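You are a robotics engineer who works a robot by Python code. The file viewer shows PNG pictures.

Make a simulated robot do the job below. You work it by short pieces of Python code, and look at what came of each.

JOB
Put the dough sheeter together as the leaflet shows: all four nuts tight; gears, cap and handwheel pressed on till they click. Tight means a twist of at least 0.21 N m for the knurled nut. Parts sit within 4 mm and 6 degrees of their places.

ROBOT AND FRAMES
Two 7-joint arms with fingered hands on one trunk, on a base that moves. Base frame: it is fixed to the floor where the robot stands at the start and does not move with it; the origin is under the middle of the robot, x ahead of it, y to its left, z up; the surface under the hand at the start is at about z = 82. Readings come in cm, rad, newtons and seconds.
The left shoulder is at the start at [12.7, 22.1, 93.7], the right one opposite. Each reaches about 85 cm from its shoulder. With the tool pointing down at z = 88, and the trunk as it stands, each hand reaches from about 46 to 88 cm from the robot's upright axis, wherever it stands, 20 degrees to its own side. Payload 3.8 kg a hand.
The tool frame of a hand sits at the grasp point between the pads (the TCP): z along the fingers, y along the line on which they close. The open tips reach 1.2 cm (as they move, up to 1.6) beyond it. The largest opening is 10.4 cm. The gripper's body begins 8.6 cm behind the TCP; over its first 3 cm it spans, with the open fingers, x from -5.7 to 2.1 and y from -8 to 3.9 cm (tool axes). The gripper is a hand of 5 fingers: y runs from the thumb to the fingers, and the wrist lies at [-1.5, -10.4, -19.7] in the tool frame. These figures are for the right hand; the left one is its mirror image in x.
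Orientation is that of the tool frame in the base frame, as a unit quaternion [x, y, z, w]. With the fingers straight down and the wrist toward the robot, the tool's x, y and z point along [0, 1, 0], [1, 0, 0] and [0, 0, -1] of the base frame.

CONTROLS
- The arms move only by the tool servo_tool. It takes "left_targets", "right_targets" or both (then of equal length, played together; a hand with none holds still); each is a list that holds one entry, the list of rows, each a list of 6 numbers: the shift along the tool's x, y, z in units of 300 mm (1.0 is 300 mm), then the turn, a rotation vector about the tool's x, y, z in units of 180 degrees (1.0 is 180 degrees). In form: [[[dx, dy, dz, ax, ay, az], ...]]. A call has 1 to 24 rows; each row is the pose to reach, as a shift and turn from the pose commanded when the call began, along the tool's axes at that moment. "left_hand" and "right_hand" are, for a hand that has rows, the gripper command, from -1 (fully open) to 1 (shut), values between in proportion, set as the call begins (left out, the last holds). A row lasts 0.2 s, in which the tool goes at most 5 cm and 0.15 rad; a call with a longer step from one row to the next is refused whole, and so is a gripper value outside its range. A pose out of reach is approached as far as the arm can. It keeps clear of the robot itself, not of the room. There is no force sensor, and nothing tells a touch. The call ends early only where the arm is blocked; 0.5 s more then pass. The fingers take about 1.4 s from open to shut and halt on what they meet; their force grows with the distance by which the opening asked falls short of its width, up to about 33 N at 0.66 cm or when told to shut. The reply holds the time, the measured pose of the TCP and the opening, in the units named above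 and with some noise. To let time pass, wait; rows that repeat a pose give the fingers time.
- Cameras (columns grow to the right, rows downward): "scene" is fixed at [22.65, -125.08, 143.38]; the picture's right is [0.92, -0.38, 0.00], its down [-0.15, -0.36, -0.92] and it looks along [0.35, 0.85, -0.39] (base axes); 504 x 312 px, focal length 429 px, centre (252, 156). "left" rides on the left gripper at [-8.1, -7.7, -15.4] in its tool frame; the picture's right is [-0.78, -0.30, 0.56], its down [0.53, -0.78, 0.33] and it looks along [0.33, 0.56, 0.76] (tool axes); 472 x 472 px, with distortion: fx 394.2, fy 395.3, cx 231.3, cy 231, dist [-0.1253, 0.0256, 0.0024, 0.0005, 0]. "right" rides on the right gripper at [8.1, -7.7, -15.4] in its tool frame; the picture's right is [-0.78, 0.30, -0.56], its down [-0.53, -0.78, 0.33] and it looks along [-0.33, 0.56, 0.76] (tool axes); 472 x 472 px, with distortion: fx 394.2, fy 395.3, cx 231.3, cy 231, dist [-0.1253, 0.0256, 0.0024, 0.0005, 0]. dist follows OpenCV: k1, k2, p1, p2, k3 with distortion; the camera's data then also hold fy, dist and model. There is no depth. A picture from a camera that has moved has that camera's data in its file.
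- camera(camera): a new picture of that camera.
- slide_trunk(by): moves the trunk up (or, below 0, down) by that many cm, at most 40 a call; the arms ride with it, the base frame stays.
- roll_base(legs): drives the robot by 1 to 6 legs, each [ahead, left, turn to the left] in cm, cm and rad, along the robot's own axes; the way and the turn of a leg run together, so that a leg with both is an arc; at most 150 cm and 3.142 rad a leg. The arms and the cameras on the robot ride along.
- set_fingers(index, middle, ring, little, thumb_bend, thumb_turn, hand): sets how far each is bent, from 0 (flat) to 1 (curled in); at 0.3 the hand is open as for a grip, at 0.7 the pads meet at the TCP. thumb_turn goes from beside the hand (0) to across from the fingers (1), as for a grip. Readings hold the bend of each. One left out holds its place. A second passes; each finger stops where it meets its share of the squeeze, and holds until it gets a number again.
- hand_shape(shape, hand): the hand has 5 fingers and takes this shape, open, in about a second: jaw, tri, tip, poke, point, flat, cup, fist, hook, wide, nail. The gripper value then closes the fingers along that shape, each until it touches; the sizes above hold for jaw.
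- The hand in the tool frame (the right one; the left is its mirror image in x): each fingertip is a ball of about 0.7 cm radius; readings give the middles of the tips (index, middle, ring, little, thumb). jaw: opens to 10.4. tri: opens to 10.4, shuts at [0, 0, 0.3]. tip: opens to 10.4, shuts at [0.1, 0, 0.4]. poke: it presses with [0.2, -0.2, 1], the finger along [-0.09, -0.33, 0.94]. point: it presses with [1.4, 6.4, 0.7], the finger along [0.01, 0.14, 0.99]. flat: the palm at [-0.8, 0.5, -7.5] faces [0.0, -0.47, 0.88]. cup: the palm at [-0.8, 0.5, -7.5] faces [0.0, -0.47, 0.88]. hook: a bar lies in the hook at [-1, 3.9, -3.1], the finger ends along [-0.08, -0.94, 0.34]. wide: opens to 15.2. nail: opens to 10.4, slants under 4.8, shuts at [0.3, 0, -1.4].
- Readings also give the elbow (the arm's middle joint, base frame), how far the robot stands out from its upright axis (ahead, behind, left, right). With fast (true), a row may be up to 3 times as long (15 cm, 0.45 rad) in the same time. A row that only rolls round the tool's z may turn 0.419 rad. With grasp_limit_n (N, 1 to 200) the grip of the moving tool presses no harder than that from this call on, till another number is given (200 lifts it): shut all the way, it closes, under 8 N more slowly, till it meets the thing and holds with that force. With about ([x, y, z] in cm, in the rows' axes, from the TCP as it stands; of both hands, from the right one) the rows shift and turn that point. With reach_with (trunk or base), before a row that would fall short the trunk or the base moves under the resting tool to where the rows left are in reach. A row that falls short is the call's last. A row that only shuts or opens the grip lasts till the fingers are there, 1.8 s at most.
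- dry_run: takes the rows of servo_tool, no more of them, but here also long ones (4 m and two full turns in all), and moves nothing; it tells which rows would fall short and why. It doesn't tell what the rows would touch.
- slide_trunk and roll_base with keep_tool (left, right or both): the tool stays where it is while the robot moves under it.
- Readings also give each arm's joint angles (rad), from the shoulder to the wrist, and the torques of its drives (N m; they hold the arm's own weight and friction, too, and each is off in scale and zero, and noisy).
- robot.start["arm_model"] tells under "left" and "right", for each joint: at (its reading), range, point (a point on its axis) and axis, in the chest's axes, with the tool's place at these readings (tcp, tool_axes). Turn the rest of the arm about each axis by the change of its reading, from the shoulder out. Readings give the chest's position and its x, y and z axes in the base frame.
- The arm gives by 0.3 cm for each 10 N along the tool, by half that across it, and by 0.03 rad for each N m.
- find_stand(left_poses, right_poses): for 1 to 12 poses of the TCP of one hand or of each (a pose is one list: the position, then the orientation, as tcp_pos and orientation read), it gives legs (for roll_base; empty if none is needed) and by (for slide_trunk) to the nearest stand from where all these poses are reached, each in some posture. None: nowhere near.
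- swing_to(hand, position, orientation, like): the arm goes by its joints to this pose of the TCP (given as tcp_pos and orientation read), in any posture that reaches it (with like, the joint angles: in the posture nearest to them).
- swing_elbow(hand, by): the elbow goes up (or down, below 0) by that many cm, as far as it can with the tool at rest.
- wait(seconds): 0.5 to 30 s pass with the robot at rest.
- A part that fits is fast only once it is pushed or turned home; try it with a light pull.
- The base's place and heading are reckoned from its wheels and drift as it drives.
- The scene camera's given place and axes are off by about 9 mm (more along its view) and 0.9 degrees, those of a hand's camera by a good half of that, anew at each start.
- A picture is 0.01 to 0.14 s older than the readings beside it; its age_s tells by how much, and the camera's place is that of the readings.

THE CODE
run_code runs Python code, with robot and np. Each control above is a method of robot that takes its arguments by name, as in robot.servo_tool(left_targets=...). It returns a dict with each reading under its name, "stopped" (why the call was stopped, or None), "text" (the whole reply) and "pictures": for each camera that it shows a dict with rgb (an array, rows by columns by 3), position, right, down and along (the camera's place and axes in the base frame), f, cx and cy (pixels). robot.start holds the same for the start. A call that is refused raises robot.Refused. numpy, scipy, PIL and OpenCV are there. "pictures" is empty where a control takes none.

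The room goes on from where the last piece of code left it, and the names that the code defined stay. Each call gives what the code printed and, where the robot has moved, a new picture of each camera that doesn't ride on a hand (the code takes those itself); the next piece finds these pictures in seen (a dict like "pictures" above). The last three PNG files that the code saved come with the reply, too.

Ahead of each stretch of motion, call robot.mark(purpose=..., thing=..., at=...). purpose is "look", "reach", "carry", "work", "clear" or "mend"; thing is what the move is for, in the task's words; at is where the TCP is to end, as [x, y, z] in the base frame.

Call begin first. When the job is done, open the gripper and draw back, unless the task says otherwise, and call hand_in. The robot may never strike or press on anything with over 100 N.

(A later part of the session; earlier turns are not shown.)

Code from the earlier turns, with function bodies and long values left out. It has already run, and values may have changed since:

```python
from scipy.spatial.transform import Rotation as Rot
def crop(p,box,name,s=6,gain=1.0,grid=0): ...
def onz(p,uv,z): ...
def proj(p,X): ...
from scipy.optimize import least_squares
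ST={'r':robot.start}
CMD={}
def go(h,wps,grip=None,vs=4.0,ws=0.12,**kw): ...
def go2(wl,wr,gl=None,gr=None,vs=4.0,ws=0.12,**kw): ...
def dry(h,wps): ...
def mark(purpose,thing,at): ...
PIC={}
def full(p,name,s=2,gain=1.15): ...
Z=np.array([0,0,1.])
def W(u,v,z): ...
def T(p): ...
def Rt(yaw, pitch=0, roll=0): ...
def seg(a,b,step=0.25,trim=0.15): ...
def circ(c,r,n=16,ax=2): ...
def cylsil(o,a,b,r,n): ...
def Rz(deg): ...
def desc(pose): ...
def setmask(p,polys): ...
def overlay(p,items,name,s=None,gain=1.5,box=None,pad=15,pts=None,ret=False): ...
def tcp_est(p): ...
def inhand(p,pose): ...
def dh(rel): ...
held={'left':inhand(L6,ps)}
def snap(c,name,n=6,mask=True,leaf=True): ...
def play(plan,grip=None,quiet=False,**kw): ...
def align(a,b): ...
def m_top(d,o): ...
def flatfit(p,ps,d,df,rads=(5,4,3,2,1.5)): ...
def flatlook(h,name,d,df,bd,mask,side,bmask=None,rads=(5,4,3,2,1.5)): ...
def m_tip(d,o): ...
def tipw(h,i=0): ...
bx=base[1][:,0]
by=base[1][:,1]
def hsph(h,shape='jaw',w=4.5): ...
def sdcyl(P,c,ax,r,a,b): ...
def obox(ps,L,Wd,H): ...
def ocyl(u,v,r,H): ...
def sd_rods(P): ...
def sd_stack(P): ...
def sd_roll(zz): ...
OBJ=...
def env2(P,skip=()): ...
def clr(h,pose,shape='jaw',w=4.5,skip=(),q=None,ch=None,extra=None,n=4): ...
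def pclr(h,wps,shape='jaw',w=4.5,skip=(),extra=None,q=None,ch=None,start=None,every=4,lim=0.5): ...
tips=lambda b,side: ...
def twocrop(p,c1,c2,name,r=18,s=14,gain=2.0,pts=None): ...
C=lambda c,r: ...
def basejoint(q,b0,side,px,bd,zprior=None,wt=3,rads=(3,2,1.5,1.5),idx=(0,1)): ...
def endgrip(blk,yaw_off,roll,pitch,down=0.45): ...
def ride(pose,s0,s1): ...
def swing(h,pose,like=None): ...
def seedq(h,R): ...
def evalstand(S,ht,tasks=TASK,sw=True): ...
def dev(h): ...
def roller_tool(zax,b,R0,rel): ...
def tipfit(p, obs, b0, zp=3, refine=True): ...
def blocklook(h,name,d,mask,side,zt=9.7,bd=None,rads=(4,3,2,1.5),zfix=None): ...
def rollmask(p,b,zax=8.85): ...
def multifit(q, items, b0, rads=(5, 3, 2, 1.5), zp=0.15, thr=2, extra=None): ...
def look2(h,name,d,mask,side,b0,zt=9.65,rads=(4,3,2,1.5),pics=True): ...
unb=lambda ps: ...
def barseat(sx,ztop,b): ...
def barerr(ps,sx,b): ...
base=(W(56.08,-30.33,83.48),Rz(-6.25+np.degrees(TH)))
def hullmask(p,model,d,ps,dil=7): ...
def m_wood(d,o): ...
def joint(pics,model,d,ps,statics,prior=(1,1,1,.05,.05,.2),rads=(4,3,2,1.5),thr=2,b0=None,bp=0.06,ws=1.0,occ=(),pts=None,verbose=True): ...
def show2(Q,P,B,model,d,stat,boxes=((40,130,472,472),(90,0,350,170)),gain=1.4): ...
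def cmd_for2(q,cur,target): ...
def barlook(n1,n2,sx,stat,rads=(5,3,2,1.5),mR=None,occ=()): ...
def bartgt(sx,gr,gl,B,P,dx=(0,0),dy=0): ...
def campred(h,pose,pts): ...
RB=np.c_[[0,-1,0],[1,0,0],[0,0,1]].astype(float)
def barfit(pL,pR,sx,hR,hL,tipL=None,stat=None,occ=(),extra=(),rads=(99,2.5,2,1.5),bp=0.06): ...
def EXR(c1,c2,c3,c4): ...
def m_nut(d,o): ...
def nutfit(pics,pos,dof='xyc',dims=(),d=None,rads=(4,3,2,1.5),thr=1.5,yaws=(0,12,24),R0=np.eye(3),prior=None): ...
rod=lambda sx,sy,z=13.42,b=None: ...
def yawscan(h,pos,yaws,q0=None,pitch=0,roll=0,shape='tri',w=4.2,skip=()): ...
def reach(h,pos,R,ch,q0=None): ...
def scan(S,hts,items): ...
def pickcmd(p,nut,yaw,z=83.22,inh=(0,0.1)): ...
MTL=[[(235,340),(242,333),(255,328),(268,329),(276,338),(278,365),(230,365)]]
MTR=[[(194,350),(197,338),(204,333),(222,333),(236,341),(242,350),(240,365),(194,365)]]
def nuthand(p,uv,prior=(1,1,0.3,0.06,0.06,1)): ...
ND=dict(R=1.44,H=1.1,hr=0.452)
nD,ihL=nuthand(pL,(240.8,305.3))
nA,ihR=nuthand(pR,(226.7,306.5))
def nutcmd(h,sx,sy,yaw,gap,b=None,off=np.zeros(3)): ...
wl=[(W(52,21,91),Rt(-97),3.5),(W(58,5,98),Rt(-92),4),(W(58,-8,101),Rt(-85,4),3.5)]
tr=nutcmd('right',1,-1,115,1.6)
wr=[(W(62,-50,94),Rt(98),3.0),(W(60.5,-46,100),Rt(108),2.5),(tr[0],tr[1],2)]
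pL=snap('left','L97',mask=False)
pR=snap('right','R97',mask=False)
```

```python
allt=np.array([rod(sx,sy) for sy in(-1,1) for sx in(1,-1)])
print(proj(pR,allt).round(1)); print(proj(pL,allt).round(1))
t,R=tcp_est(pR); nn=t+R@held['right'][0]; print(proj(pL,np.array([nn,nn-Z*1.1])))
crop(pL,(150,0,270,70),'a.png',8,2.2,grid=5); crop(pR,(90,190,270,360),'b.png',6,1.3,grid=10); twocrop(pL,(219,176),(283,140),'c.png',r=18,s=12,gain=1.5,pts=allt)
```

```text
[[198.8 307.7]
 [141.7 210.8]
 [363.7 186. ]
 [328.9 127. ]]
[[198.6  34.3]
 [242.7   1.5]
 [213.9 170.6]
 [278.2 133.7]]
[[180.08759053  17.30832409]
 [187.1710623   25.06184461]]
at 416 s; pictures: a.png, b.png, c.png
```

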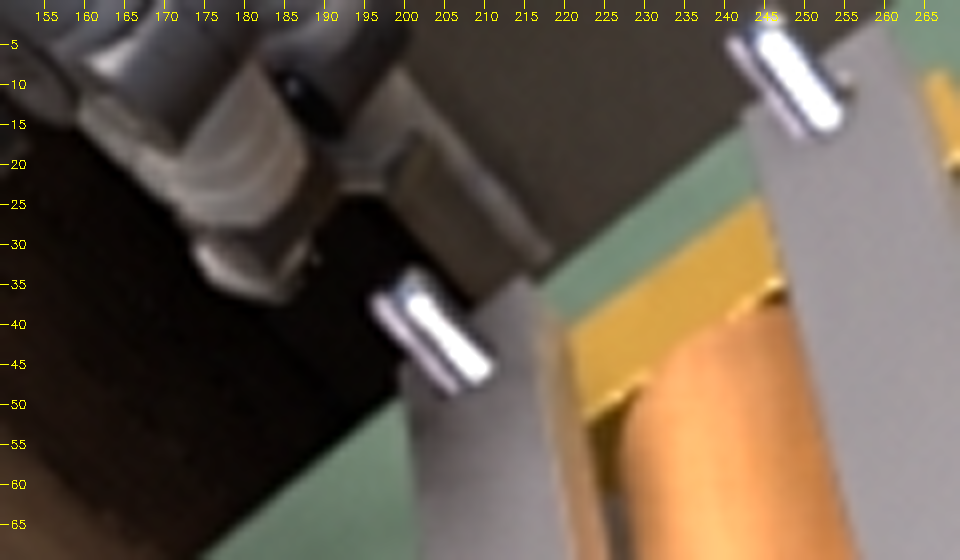

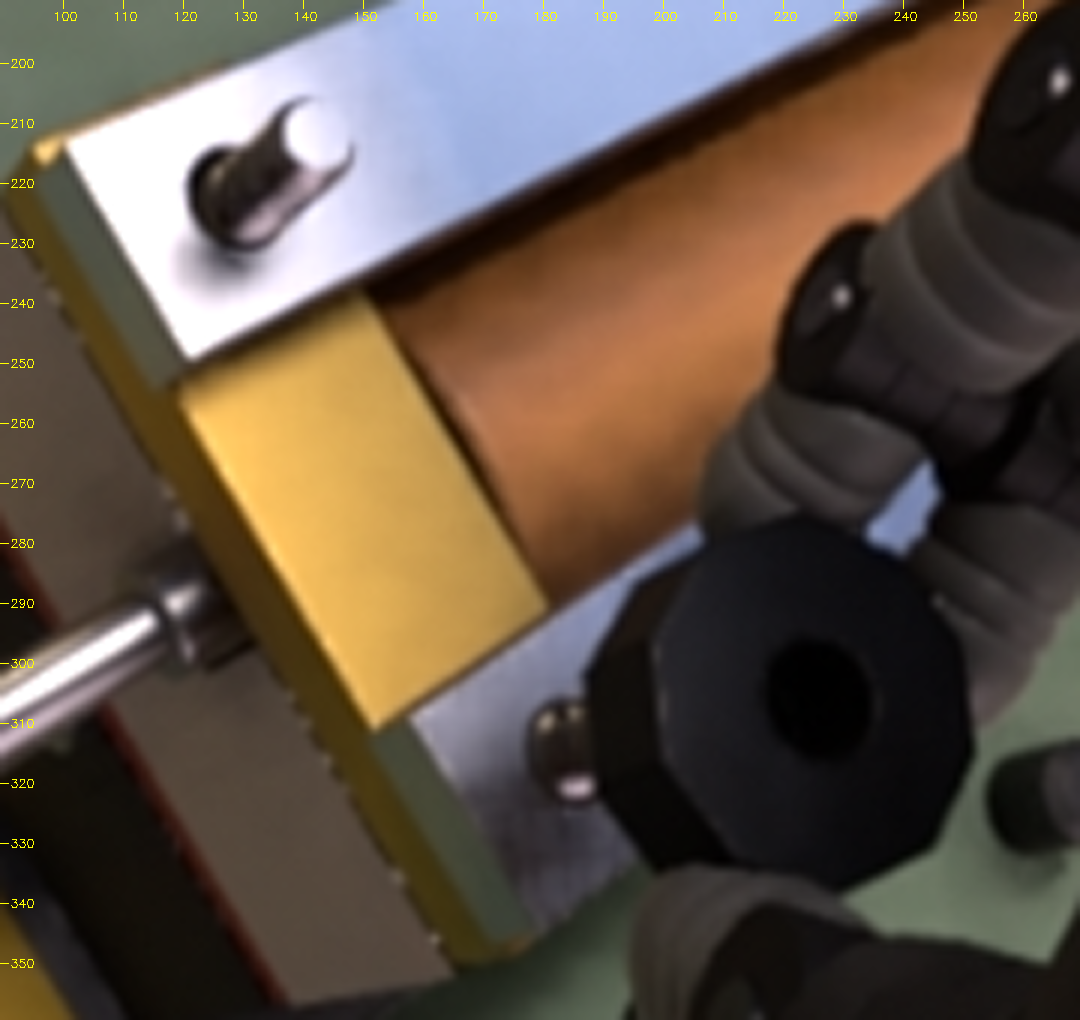

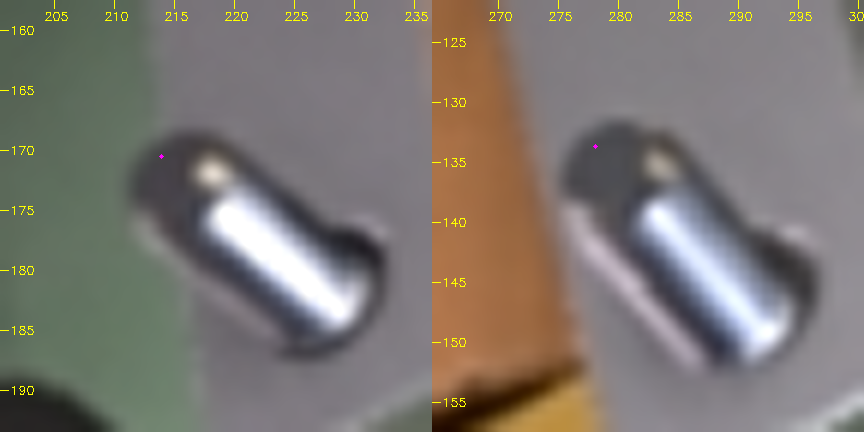

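```python
MRt=[[(471,212),(441,183),(396,160),(366,148),(346,149),(340,158),(300,176),(272,184),(253,193),(248,215),(236,223),(218,228),(214,255),(203,268),(203,284),(250,314),(264,302),(274,289),(289,280),(307,254),(340,242),(350,256),(328,265),(313,285),(283,306),(266,335),(260,348),(236,340),(222,331),(204,331),(192,345),(192,365),(201,389),(243,404),(263,424),(287,433),(331,417),(385,390),(399,420),(424,472),(471,472)]]
MLt=[[(471-x+(4 if y>320 and x<270 else -4 if y<320 and x<300 else 0),y-(3 if y>320 and x<270 else 0)) for x,y in MRt[0]]]
def m_barY(d,o):
    E,v=m_top(dict(L=21.37,W=2.135,hs=19.0,hr=0.48,n=50),RB.T@o); E=E[:-40]; return np.c_[E[:,:3]@RB.T,E[:,3:]@RB.T],np.ones(len(E),bool)
def m_stud(d,o):
    E=np.vstack([circ((0,0,0),0.29,14),cylsil(o,(0,0,-0.2),(0,0,-1.4),0.375,7)]); return E,np.ones(len(E),bool)
def m_brassmid(d,o):
    E=np.vstack([seg((-1.5,s*1.07,0),(1.5,s*1.07,0),12) for s in(1,-1)]); return E,np.ones(len(E),bool)
NUTS={}
def rodlook(p,nut,b0=None,name='a.png',box=(60,100,360,400),gain=1.5,rads=(4,3,2,1.5),skip=()):
    h=p['cam']; setmask(p,MRt if h=='right' else MLt); p['mask']=p['mask']|hullmask(p,m_nut,ND,nut,5); b0=b0 or base
    its=[(m_barY,{},(s*2.8,0,11.9)) for s in(1,-1)]+[(m_brassmid,{},(0,s*9.5,10.8)) for s in(1,-1)]
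    for sx in (1,-1):
        for sy in (1,-1):
            if (sx,sy) in NUTS: p['mask']=p['mask']|hullmask(p,m_nut,ND,(rod(sx,sy,13.0,b0),b0[1]),7)
            elif (sx,sy) not in skip: its+=[(m_stud,{},(sx*2.8,sy*9.5,13.42))]*2
    B=multifit(p,its,b0,rads=rads,zp=0.3)
    overlay(p,[(m_nut,ND,nut)]+[(it[0],it[1],(B[0]+B[1]@np.array(it[2],float),B[1])) for it in its],name,gain=gain,box=box,s=int(1100//(box[2]-box[0]))); return B
def nuterr(nut,sx,sy,B): return (B[1].T@(nut[0]-nut[1][:,2]*1.1-rod(sx,sy,13.42,B))).round(3)
setmask(pR,MTR); nA,ih=nuthand(pR,(226.3,306)); 
B=rodlook(pR,nA,box=(80,100,350,370)); print(nuterr(nA,1,-1,B)); print(proj(pR,np.array([rod(1,-1,11.9,B),rod(-1,-1,13.42,B),rod(-1,-1,11.9,B)])))
```

```text
nut uvz [ 58.08 -40.33  99.41] yaw -0.70 zaxis [-0.045 -0.002  0.999] {'R': 1.44, 'H': 1.1, 'hr': 0.452} score 52.1
pos [0.19 0.28 0.13] x [-0.901 -0.432 -0.042] z [ 0.042  0.01  -0.999]
uvz [ 56.12 -30.3   83.47] yaw -6.29 zaxis [0. 0. 1.] n [16, 116, 9, 24, 0, 0, 0, 0, 28, 28, 28, 28] med 0.24
[ 0.295 -0.246  1.42 ]
[[185.19253613 312.71896178]
 [142.35741238 211.0743299 ]
 [131.48241474 221.46167477]]
at 416 s; pictures: a.png
```

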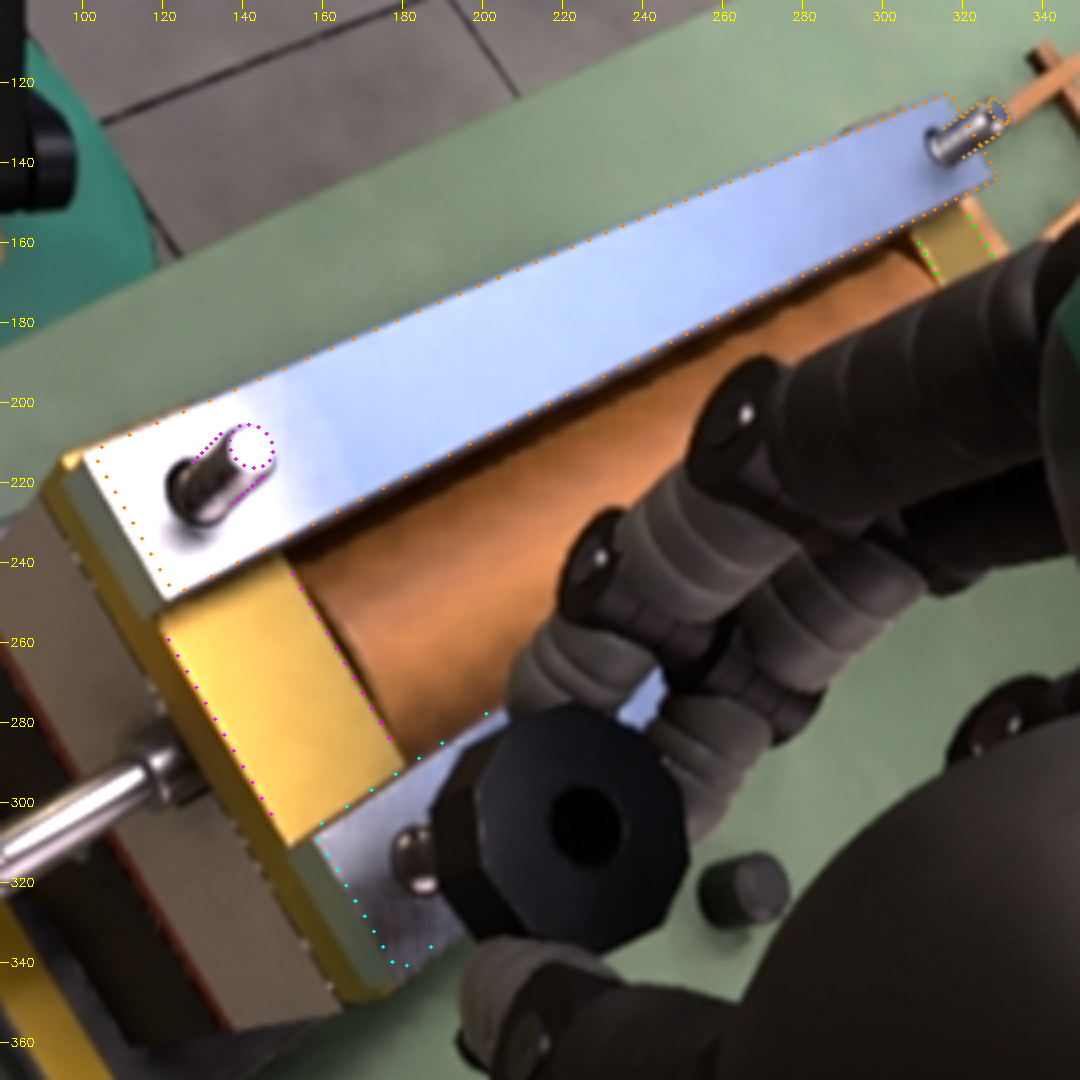

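```python
def ptbase(p,pts,b0=None,zp=0.2,yp=0.4):
    b0=b0 or base; f=lambda x:(b0[0]+x[:3],Rz(x[3])@b0[1])
    s=least_squares(lambda x:np.concatenate([(proj(p,f(x)[0]+f(x)[1]@np.array(X,float))-uv)*w for X,uv,w in pts]+[[0.4*x[2]/zp,0.4*x[3]/yp]]),np.zeros(4))
    print(desc(f(s.x)),s.fun.round(1)); return f(s.x)
crop(pR,(305,112,345,152),'a.png',20,1.3,grid=5); crop(pR,(165,295,205,335),'b.png',20,2,grid=5); crop(pR,(115,198,155,238),'c.png',20,1,grid=5)
B=ptbase(pR,[((-2.8,-9.5,13.42),(142.0,212.0),1),((2.8,-9.5,11.9),(185.5,314.5),1),((-2.8,9.5,13.42),(328.6,127.5),1)]); print(nuterr(nA,1,-1,B))
```

```text
uvz [ 56.14 -30.36  83.49] yaw -6.08 zaxis [0. 0. 1.] [ 0.   0.5 -0.2 -0.4  0.4 -0.1  0.   0.2]
[ 0.235 -0.2    1.404]
at 416 s; pictures: a.png, b.png, c.png
```

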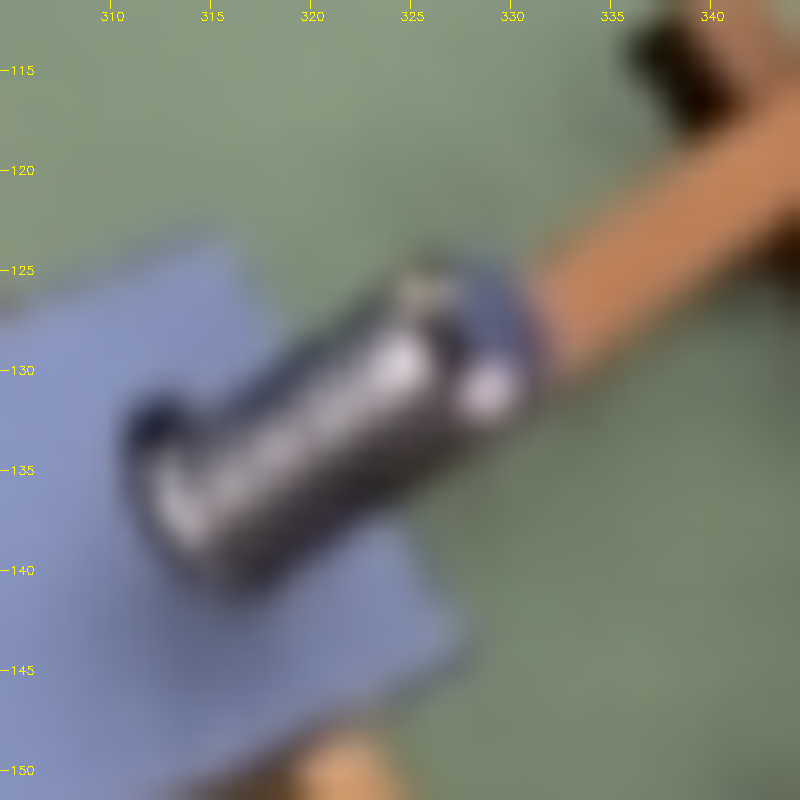

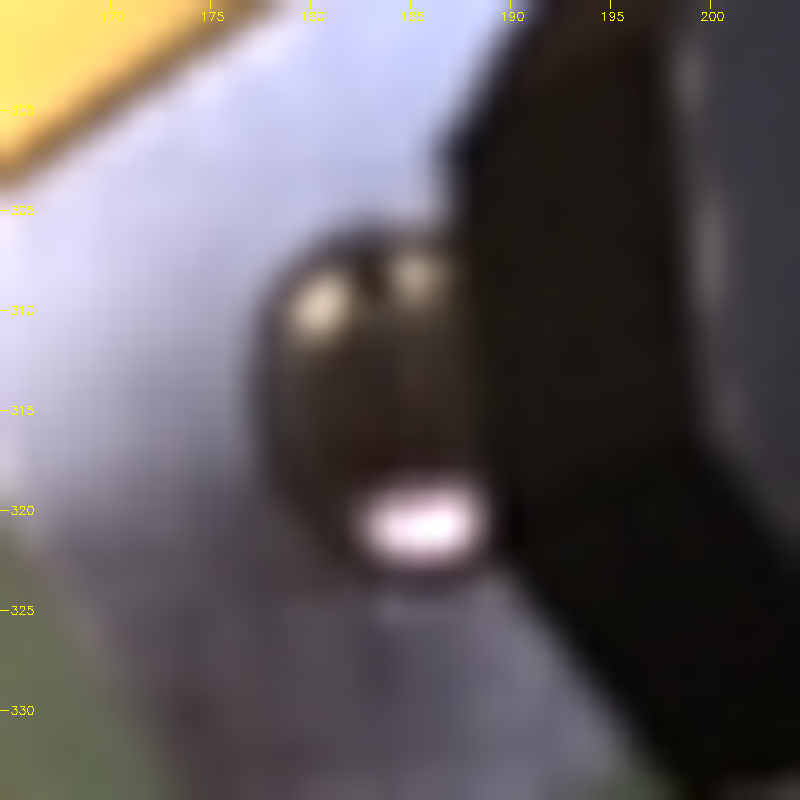

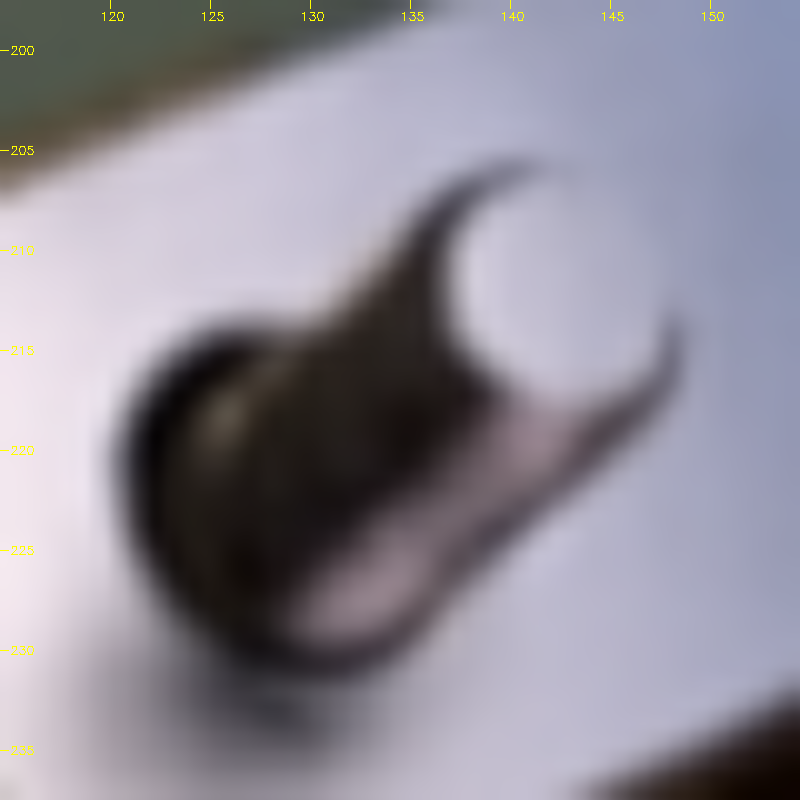

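```python
nuthand(PIC['R95'],(228,312)); nuthand(PIC['L95'],(242,308))
e=nuterr(nA,1,-1,B); cp,cR=CMD['right']
c=cp-B[1]@np.array([e[0],e[1],e[2]-0.4])
go('right',[(c,cR,0.4)])
pR=snap('right','R98',mask=False); setmask(pR,MTR); nA,ih=nuthand(pR,(226.3,306))
print(proj(pR,np.array([rod(-1,-1,13.42,B),rod(-1,1,13.42,B),rod(1,-1,11.9,B)])).round(1))
B_=rodlook(pR,nA,B,box=(80,100,350,370)); print(nuterr(nA,1,-1,B_))
uv=proj(pR,np.array([rod(-1,-1,13.42,B),rod(-1,1,13.42,B)])); twocrop(pR,uv[0],uv[1],'b.png',r=16,s=16,gain=1.1,pts=np.array([rod(-1,-1,13.42,B),rod(-1,1,13.42,B)]))
```

```text
nut uvz [ 62.16 -51.21  83.24] yaw -0.43 zaxis [-0.004  0.015  1.   ] {'R': 1.44, 'H': 1.1, 'hr': 0.452} score 54.8
pos [0.01 0.05 0.07] x [-1.    -0.008 -0.001] z [ 0.001  0.015 -1.   ]
nut uvz [50.87 22.95 83.2 ] yaw -7.02 zaxis [ 0.003 -0.001  1.   ] {'R': 1.44, 'H': 1.1, 'hr': 0.452} score 66.5
pos [0.11 0.07 0.33] x [ 1.    -0.012  0.002] z [ 0.002  0.003 -1.   ]
right uvz [ 57.9  -39.99  98.56] d [ 0.03  0.03 -0.12] drot [-0.5 -0.  -0.1] yaw 114.9 z [-0.   -0.01 -1.  ] w 1.81 q [ 1.56  0.4  -1.13  1.14  1.94 -1.86 -1.51] elb [ 33. -55. 111.] t 417.4
R98 leaf pts 0
nut uvz [ 57.69 -40.02  98.47] yaw -0.63 zaxis [-0.042 -0.005  0.999] {'R': 1.44, 'H': 1.1, 'hr': 0.452} score 54.0
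pos [0.18 0.29 0.15] x [-0.902 -0.431 -0.041] z [ 0.042  0.007 -0.999]
[[149.4 215.2]
 [338.2 126.8]
 [194.3 321.1]]
uvz [ 56.01 -30.4   83.48] yaw -6.10 zaxis [0. 0. 1.] n [13, 118, 7, 24, 0, 0, 0, 0, 28, 28, 27, 27] med 0.34
[-0.062  0.122  0.477]
at 417 s; pictures: scene, a.png, b.png
```

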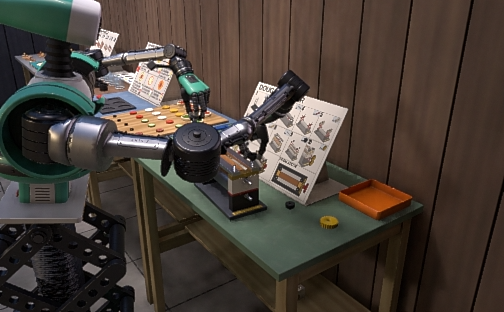

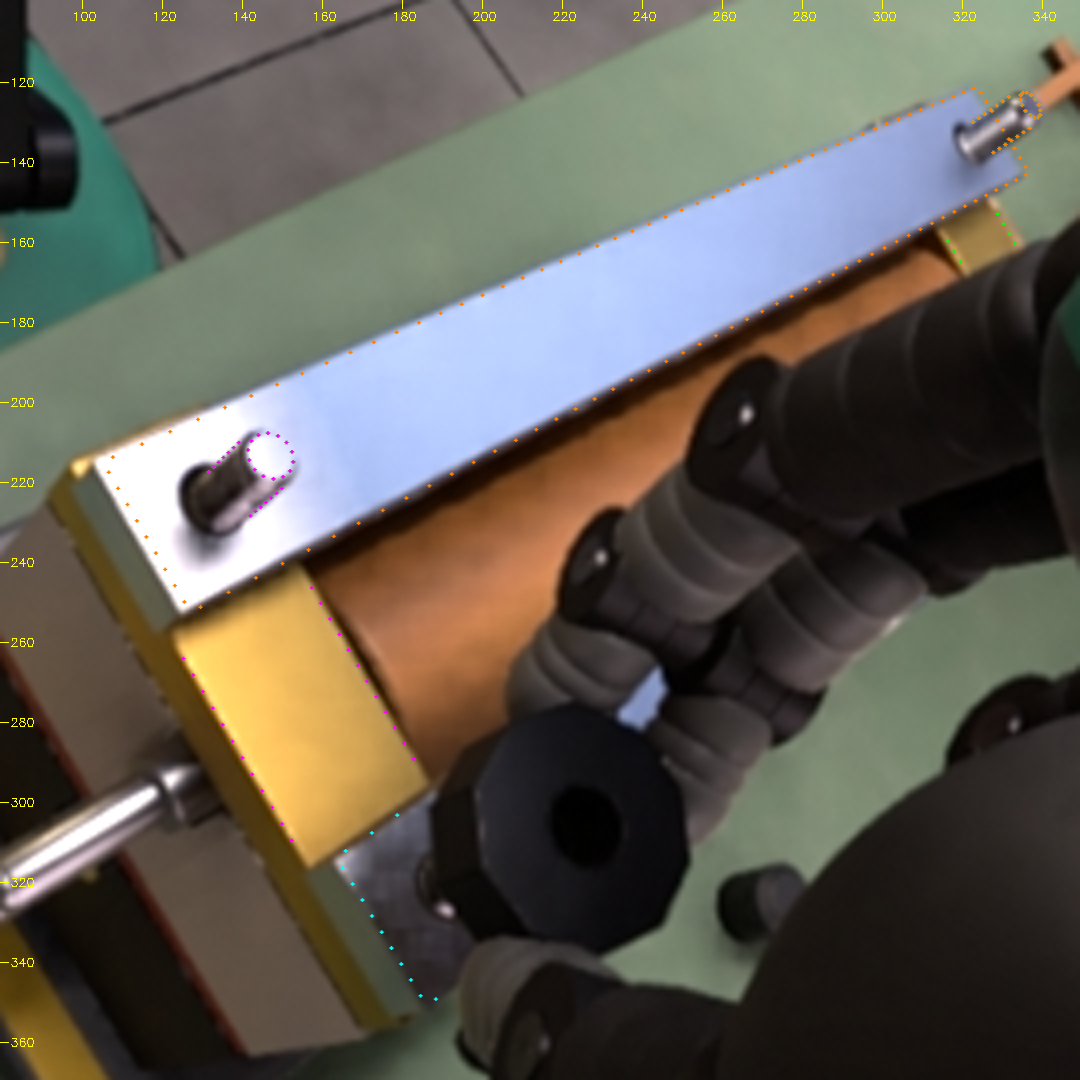

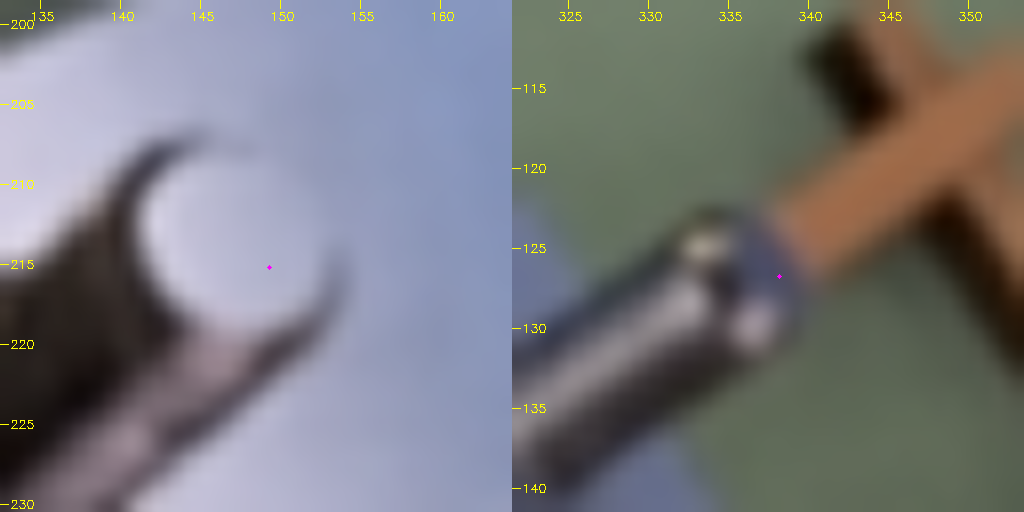

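```python
B=ptbase(pR,[((-2.8,-9.5,13.42),(146.8,213.6),1),((2.8,-9.5,11.9),(191.9,319.5),0.5),((-2.8,9.5,13.42),(336.7,126.0),1)]); e=nuterr(nA,1,-1,B); print(e)
cp,cR=CMD['right']; c=cp-B[1]@np.array([e[0]*0.7,e[1]*0.7,0.15])
go('right',[(c,cR,0.4),(c-Z*1.0,cR,0.25)])
pR=snap('right','R99',mask=False); setmask(pR,MTR); nA,ih=nuthand(pR,(226.3,306)); print(T(tcp_est(pR)[0]),ST['r']['right_fingertips'])
B_=rodlook(pR,nA,B,box=(80,100,350,370)); print(nuterr(nA,1,-1,B_))
```

```text
uvz [ 56.01 -30.4   83.43] yaw -6.13 zaxis [0. 0. 1.] [ 0.  -0.  -0.1  0.   0.   0.  -0.1  0.1]
[-0.051  0.119  0.521]
right uvz [ 57.96 -40.25  97.88] d [ 0.07 -0.13  0.35] drot [-0.1 -0.3 -0.1] yaw 114.9 z [ 0. -0. -1.] w 1.75 q [ 1.54  0.4  -1.13  1.14  1.93 -1.86 -1.52] elb [ 32. -56. 110.] t 418.7
R99 leaf pts 0
nut uvz [ 57.83 -40.14  97.96] yaw 4.38 zaxis [-0.059 -0.064  0.996] {'R': 1.44, 'H': 1.1, 'hr': 0.452} score 44.5
pos [ 0.22  0.19 -0.01] x [-0.935 -0.35  -0.06 ] z [ 0.078 -0.038 -0.996]
[ 58.10671779 -40.21794329  97.95651469] [[1.01, 1.6, 0.44], [-1.04, 1.19, 0.29], [-2.48, -0.39, -6.56], [-3.72, -0.58, -7.1], [-0.11, -1.79, 0.32]]
uvz [ 56.13 -30.24  83.32] yaw -6.34 zaxis [0. 0. 1.] n [12, 118, 7, 24, 0, 0, 0, 0, 28, 28, 28, 28] med 0.32
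[ 0.034 -0.077  0.131]
at 419 s; pictures: scene, a.png
```

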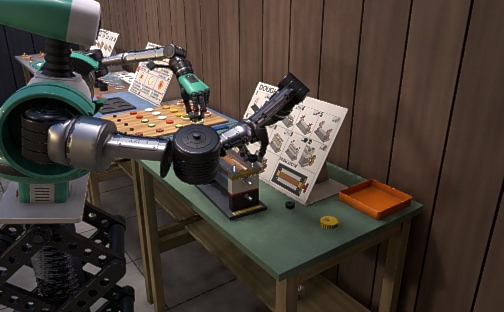

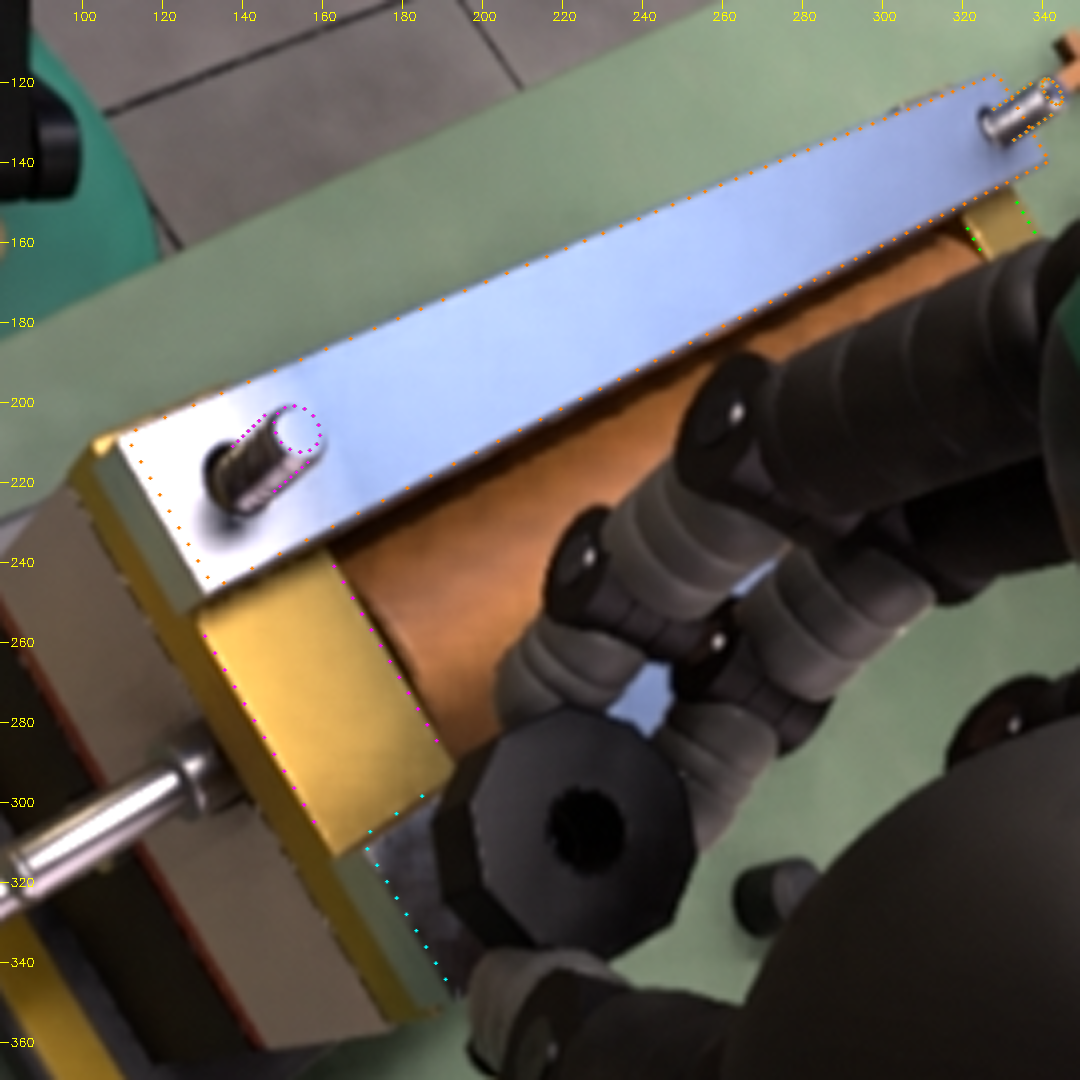

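```python
overlay(pR,[(m_nut,ND,nA),(m_stud,{},(rod(1,-1,13.42,B_),np.eye(3)))],'a.png',gain=2.5,box=(175,262,270,357),s=10)
crop(pR,(205,287,250,332),'b.png',20,8,grid=5)
pL=snap('left','L99',mask=False); crop(pL,(160,0,240,60),'c.png',12,3.5,grid=5)
uv=proj(pR,np.array([rod(-1,-1,13.42,B_),rod(-1,1,13.42,B_)])); print(uv)
```

```text
L99 leaf pts 13
[[153.84966681 206.75118522]
 [342.59369673 122.46416932]]
at 419 s; pictures: a.png, b.png, c.png
```

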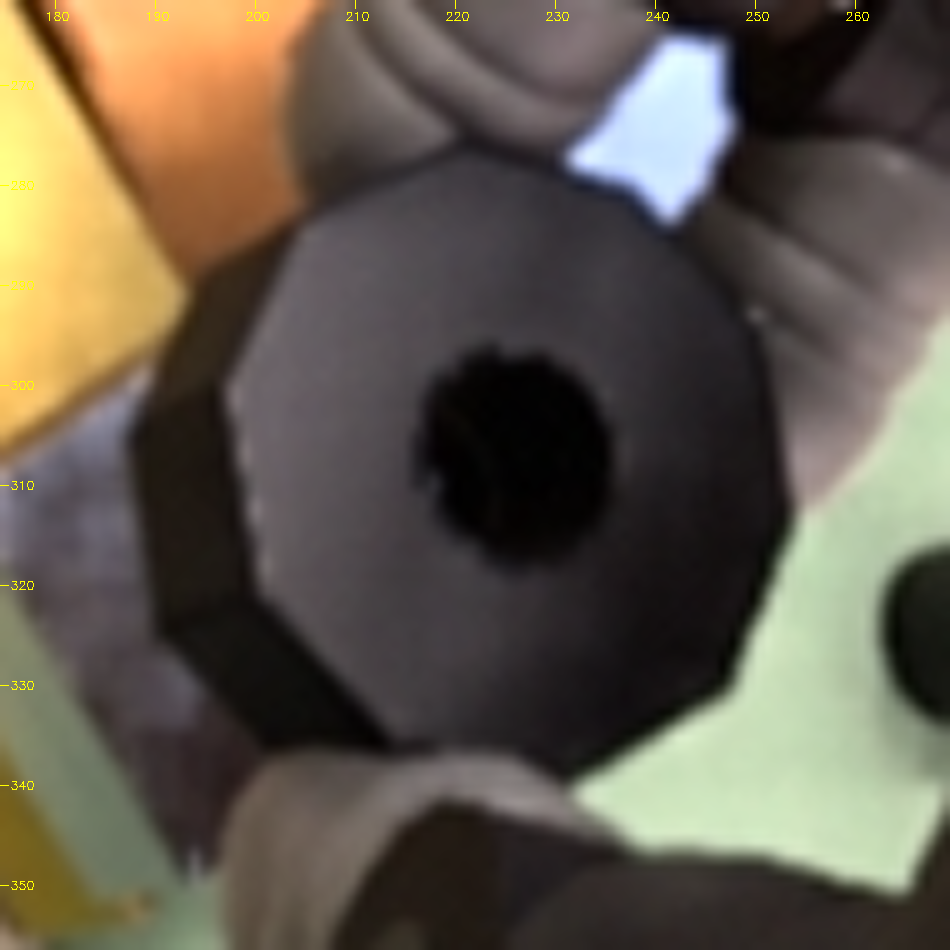

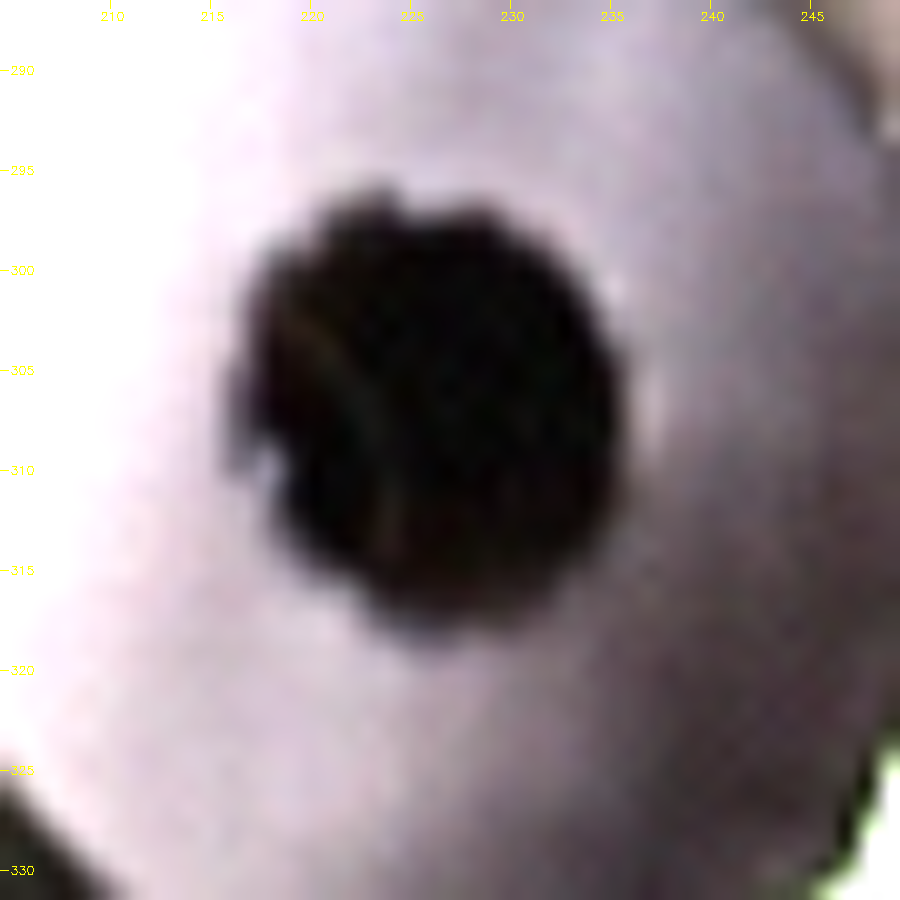

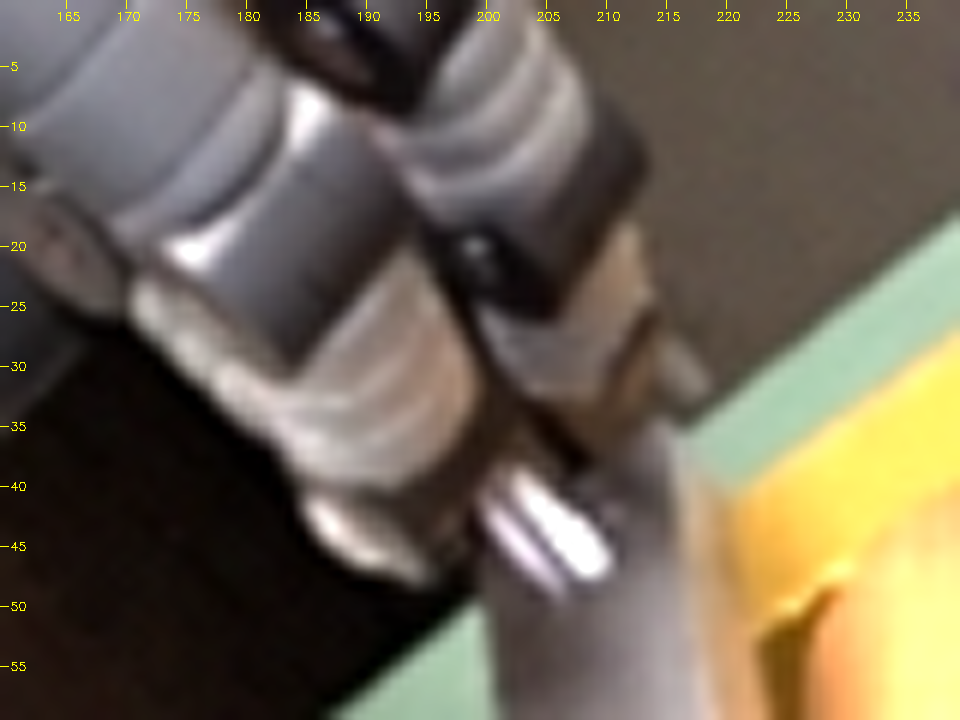

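```python
MTR2=[[(195,350),(197,340),(203,335),(224,335),(236,342),(242,350),(240,365),(194,365)]]
setmask(pR,MTR2); nA,ih=nuthand(pR,(226.3,307),prior=(1,1,.3,.2,.2,1)); print(nuterr(nA,1,-1,B_))
cp,cR=CMD['right']; dR=align(nA[1][:,2],Z); dR=Rot.from_rotvec(Rot.from_matrix(dR).as_rotvec()*0.8).as_matrix()
t,R=tcp_est(pR); bot=nA[0]-nA[1][:,2]*1.1; c=cp+(bot+dR@(t-bot)-t)+Z*0.35+by*0.04
mark('work','knurled nut',c)
go('right',[(cp+Z*0.3,cR,0.3),(c,dR@cR,0.3)],ws=0.03)
pR=snap('right','R100',mask=False); setmask(pR,MTR2); nA,ih=nuthand(pR,(226.3,307),prior=(1,1,.3,.2,.2,1)); print(T(tcp_est(pR)[0]),ST['r']['right_fingertips'])
overlay(pR,[(m_nut,ND,nA)],'b.png',gain=2.5,box=(175,262,270,357),s=10)
B_=rodlook(pR,nA,B,box=(80,80,370,370)); print(nuterr(nA,1,-1,B_))
```

```text
nut uvz [ 57.83 -40.14  97.96] yaw 4.38 zaxis [-0.059 -0.064  0.996] {'R': 1.44, 'H': 1.1, 'hr': 0.452} score 46.2
pos [ 0.22  0.19 -0.01] x [-0.935 -0.35  -0.06 ] z [ 0.078 -0.038 -0.996]
[ 0.035 -0.076  0.129]
right uvz [ 58.03 -40.11  98.  ] d [ 0.07 -0.09  0.12] drot [ 0.  -0.1 -0.1] yaw 115.0 z [-0.04 -0.05 -1.  ] w 1.78 q [ 1.57  0.35 -1.16  1.09  1.91 -1.9  -1.5 ] elb [ 33. -54. 111.] t 419.8
R100 leaf pts 0
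nut uvz [ 57.78 -39.93  98.06] yaw 1.66 zaxis [-0.026  0.021  0.999] {'R': 1.44, 'H': 1.1, 'hr': 0.452} score 58.5
pos [0.28 0.29 0.06] x [-0.916 -0.396 -0.071] z [ 0.076  0.002 -0.997]
[ 58.16018458 -40.07551939  98.10910167] [[0.94, 1.68, 0.36], [-1.04, 1.19, 0.29], [-2.48, -0.39, -6.56], [-3.72, -0.58, -7.1], [-0.11, -1.67, 0.21]]
uvz [ 56.08 -30.35  83.51] yaw -6.22 zaxis [0. 0. 1.] n [14, 114, 6, 24, 0, 0, 0, 0, 28, 28, 28, 28] med 0.32
[-0.039  0.14   0.03 ]
at 420 s; pictures: scene, b.png, a.png
```

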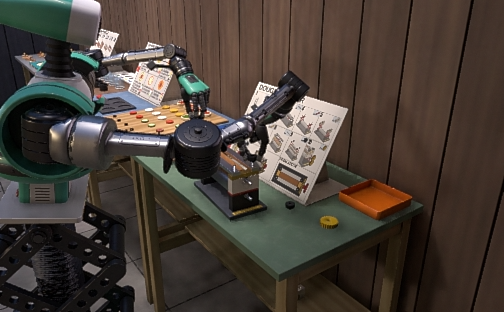

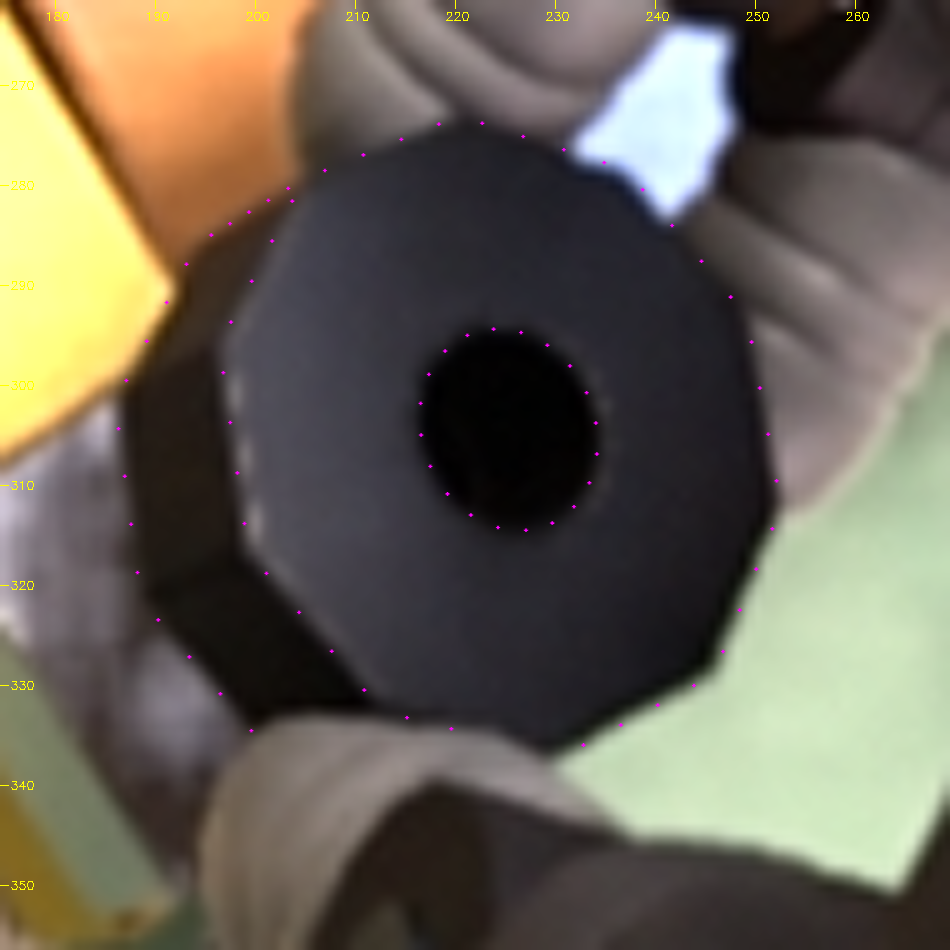

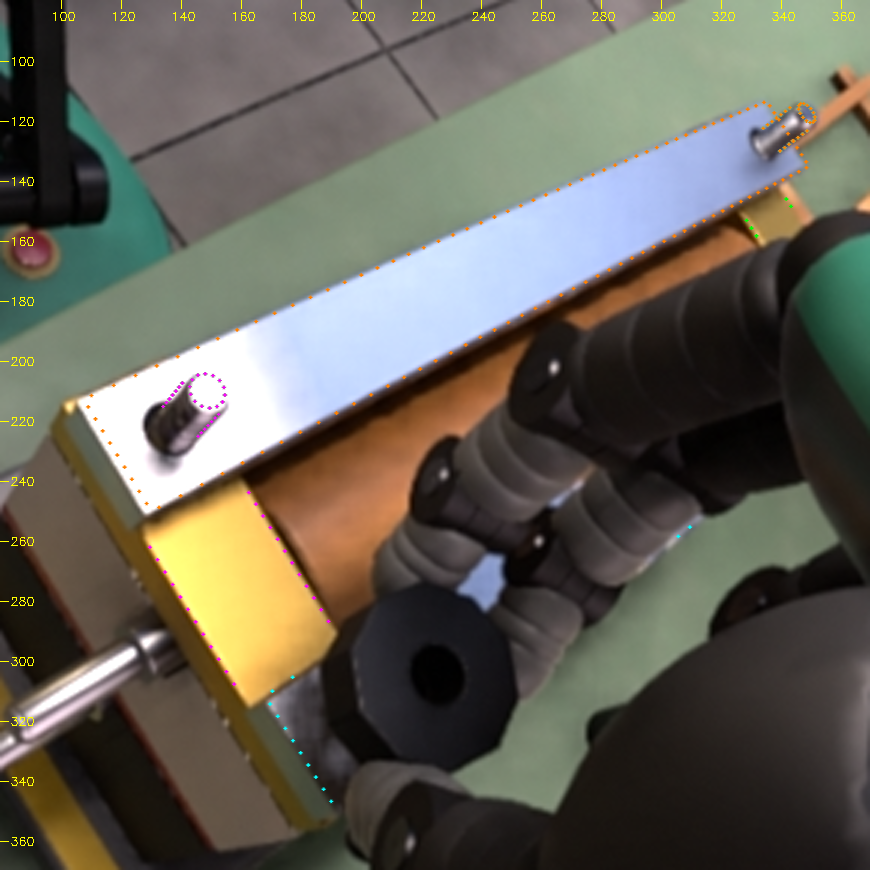

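```python
def turnrows(c,axis_pt,deg,dz=0.0,step=0.14):
    n=int(np.ceil(abs(np.radians(deg))/step)); out=[]
    for i in range(1,n+1):
        Rr=Rz(deg*i/n); d=c[0]-axis_pt; d[2]=0; out.append((c[0]-d+Rr@d+Z*dz*i/n,Rr@c[1]))
    return out
cp,cR=CMD['right']; c=(cp-by*0.09+bx*0.03-Z*0.15,cR)
axp=c[0]+c[1]@(ih[0]+np.array([0,0,0.55]))
rows=[c]+turnrows(c,axp,-90,-0.15)
play({'right':rows})
pR=snap('right','R101',mask=False); setmask(pR,MTR2); full(pR,'c.png',2,1.5); print(T(tcp_est(pR)[0]),ST['r']['right_fingertips'])
nA,ih=nuthand(pR,(226.3,306),prior=(1,1,.3,.2,.2,1))
overlay(pR,[(m_nut,ND,nA)],'b.png',gain=2.5,box=(175,262,270,357),s=10)
B_=rodlook(pR,nA,B,box=(80,80,470,470)); print(nuterr(nA,1,-1,B_))
```

```text
right uvz [ 57.52 -40.36  97.81] d [0.07 0.04 0.23] drot [ 0.3 -0.4  0.2] yaw 25.3 z [-0.04  0.05 -1.  ] w 1.84 q [ 1.5   0.85 -1.21  1.88  1.43 -1.18  0.22] elb [ 22. -64. 110.] t 422.8
R101 leaf pts 17
[ 57.47365176 -40.36487092  97.81004523] [[0.9, 1.68, 0.33], [-0.93, 1.19, 0.27], [-2.48, -0.39, -6.56], [-3.72, -0.58, -7.1], [-0.01, -1.74, 0.32]]
nut uvz [ 57.51 -39.98  97.97] yaw 20.70 zaxis [-0.    -0.004  1.   ] {'R': 1.44, 'H': 1.1, 'hr': 0.452} score 51.8
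pos [ 0.35  0.19 -0.14] x [-0.078  0.997 -0.026] z [ 0.061 -0.022 -0.998]
uvz [ 55.96 -30.23  83.26] yaw -6.28 zaxis [0. 0. 1.] n [89, 40, 0, 24, 8, 8, 0, 0, 0, 0, 28, 28] med 0.33
[-0.197 -0.013  0.191]
at 423 s; pictures: scene, c.png, b.png, a.png
```

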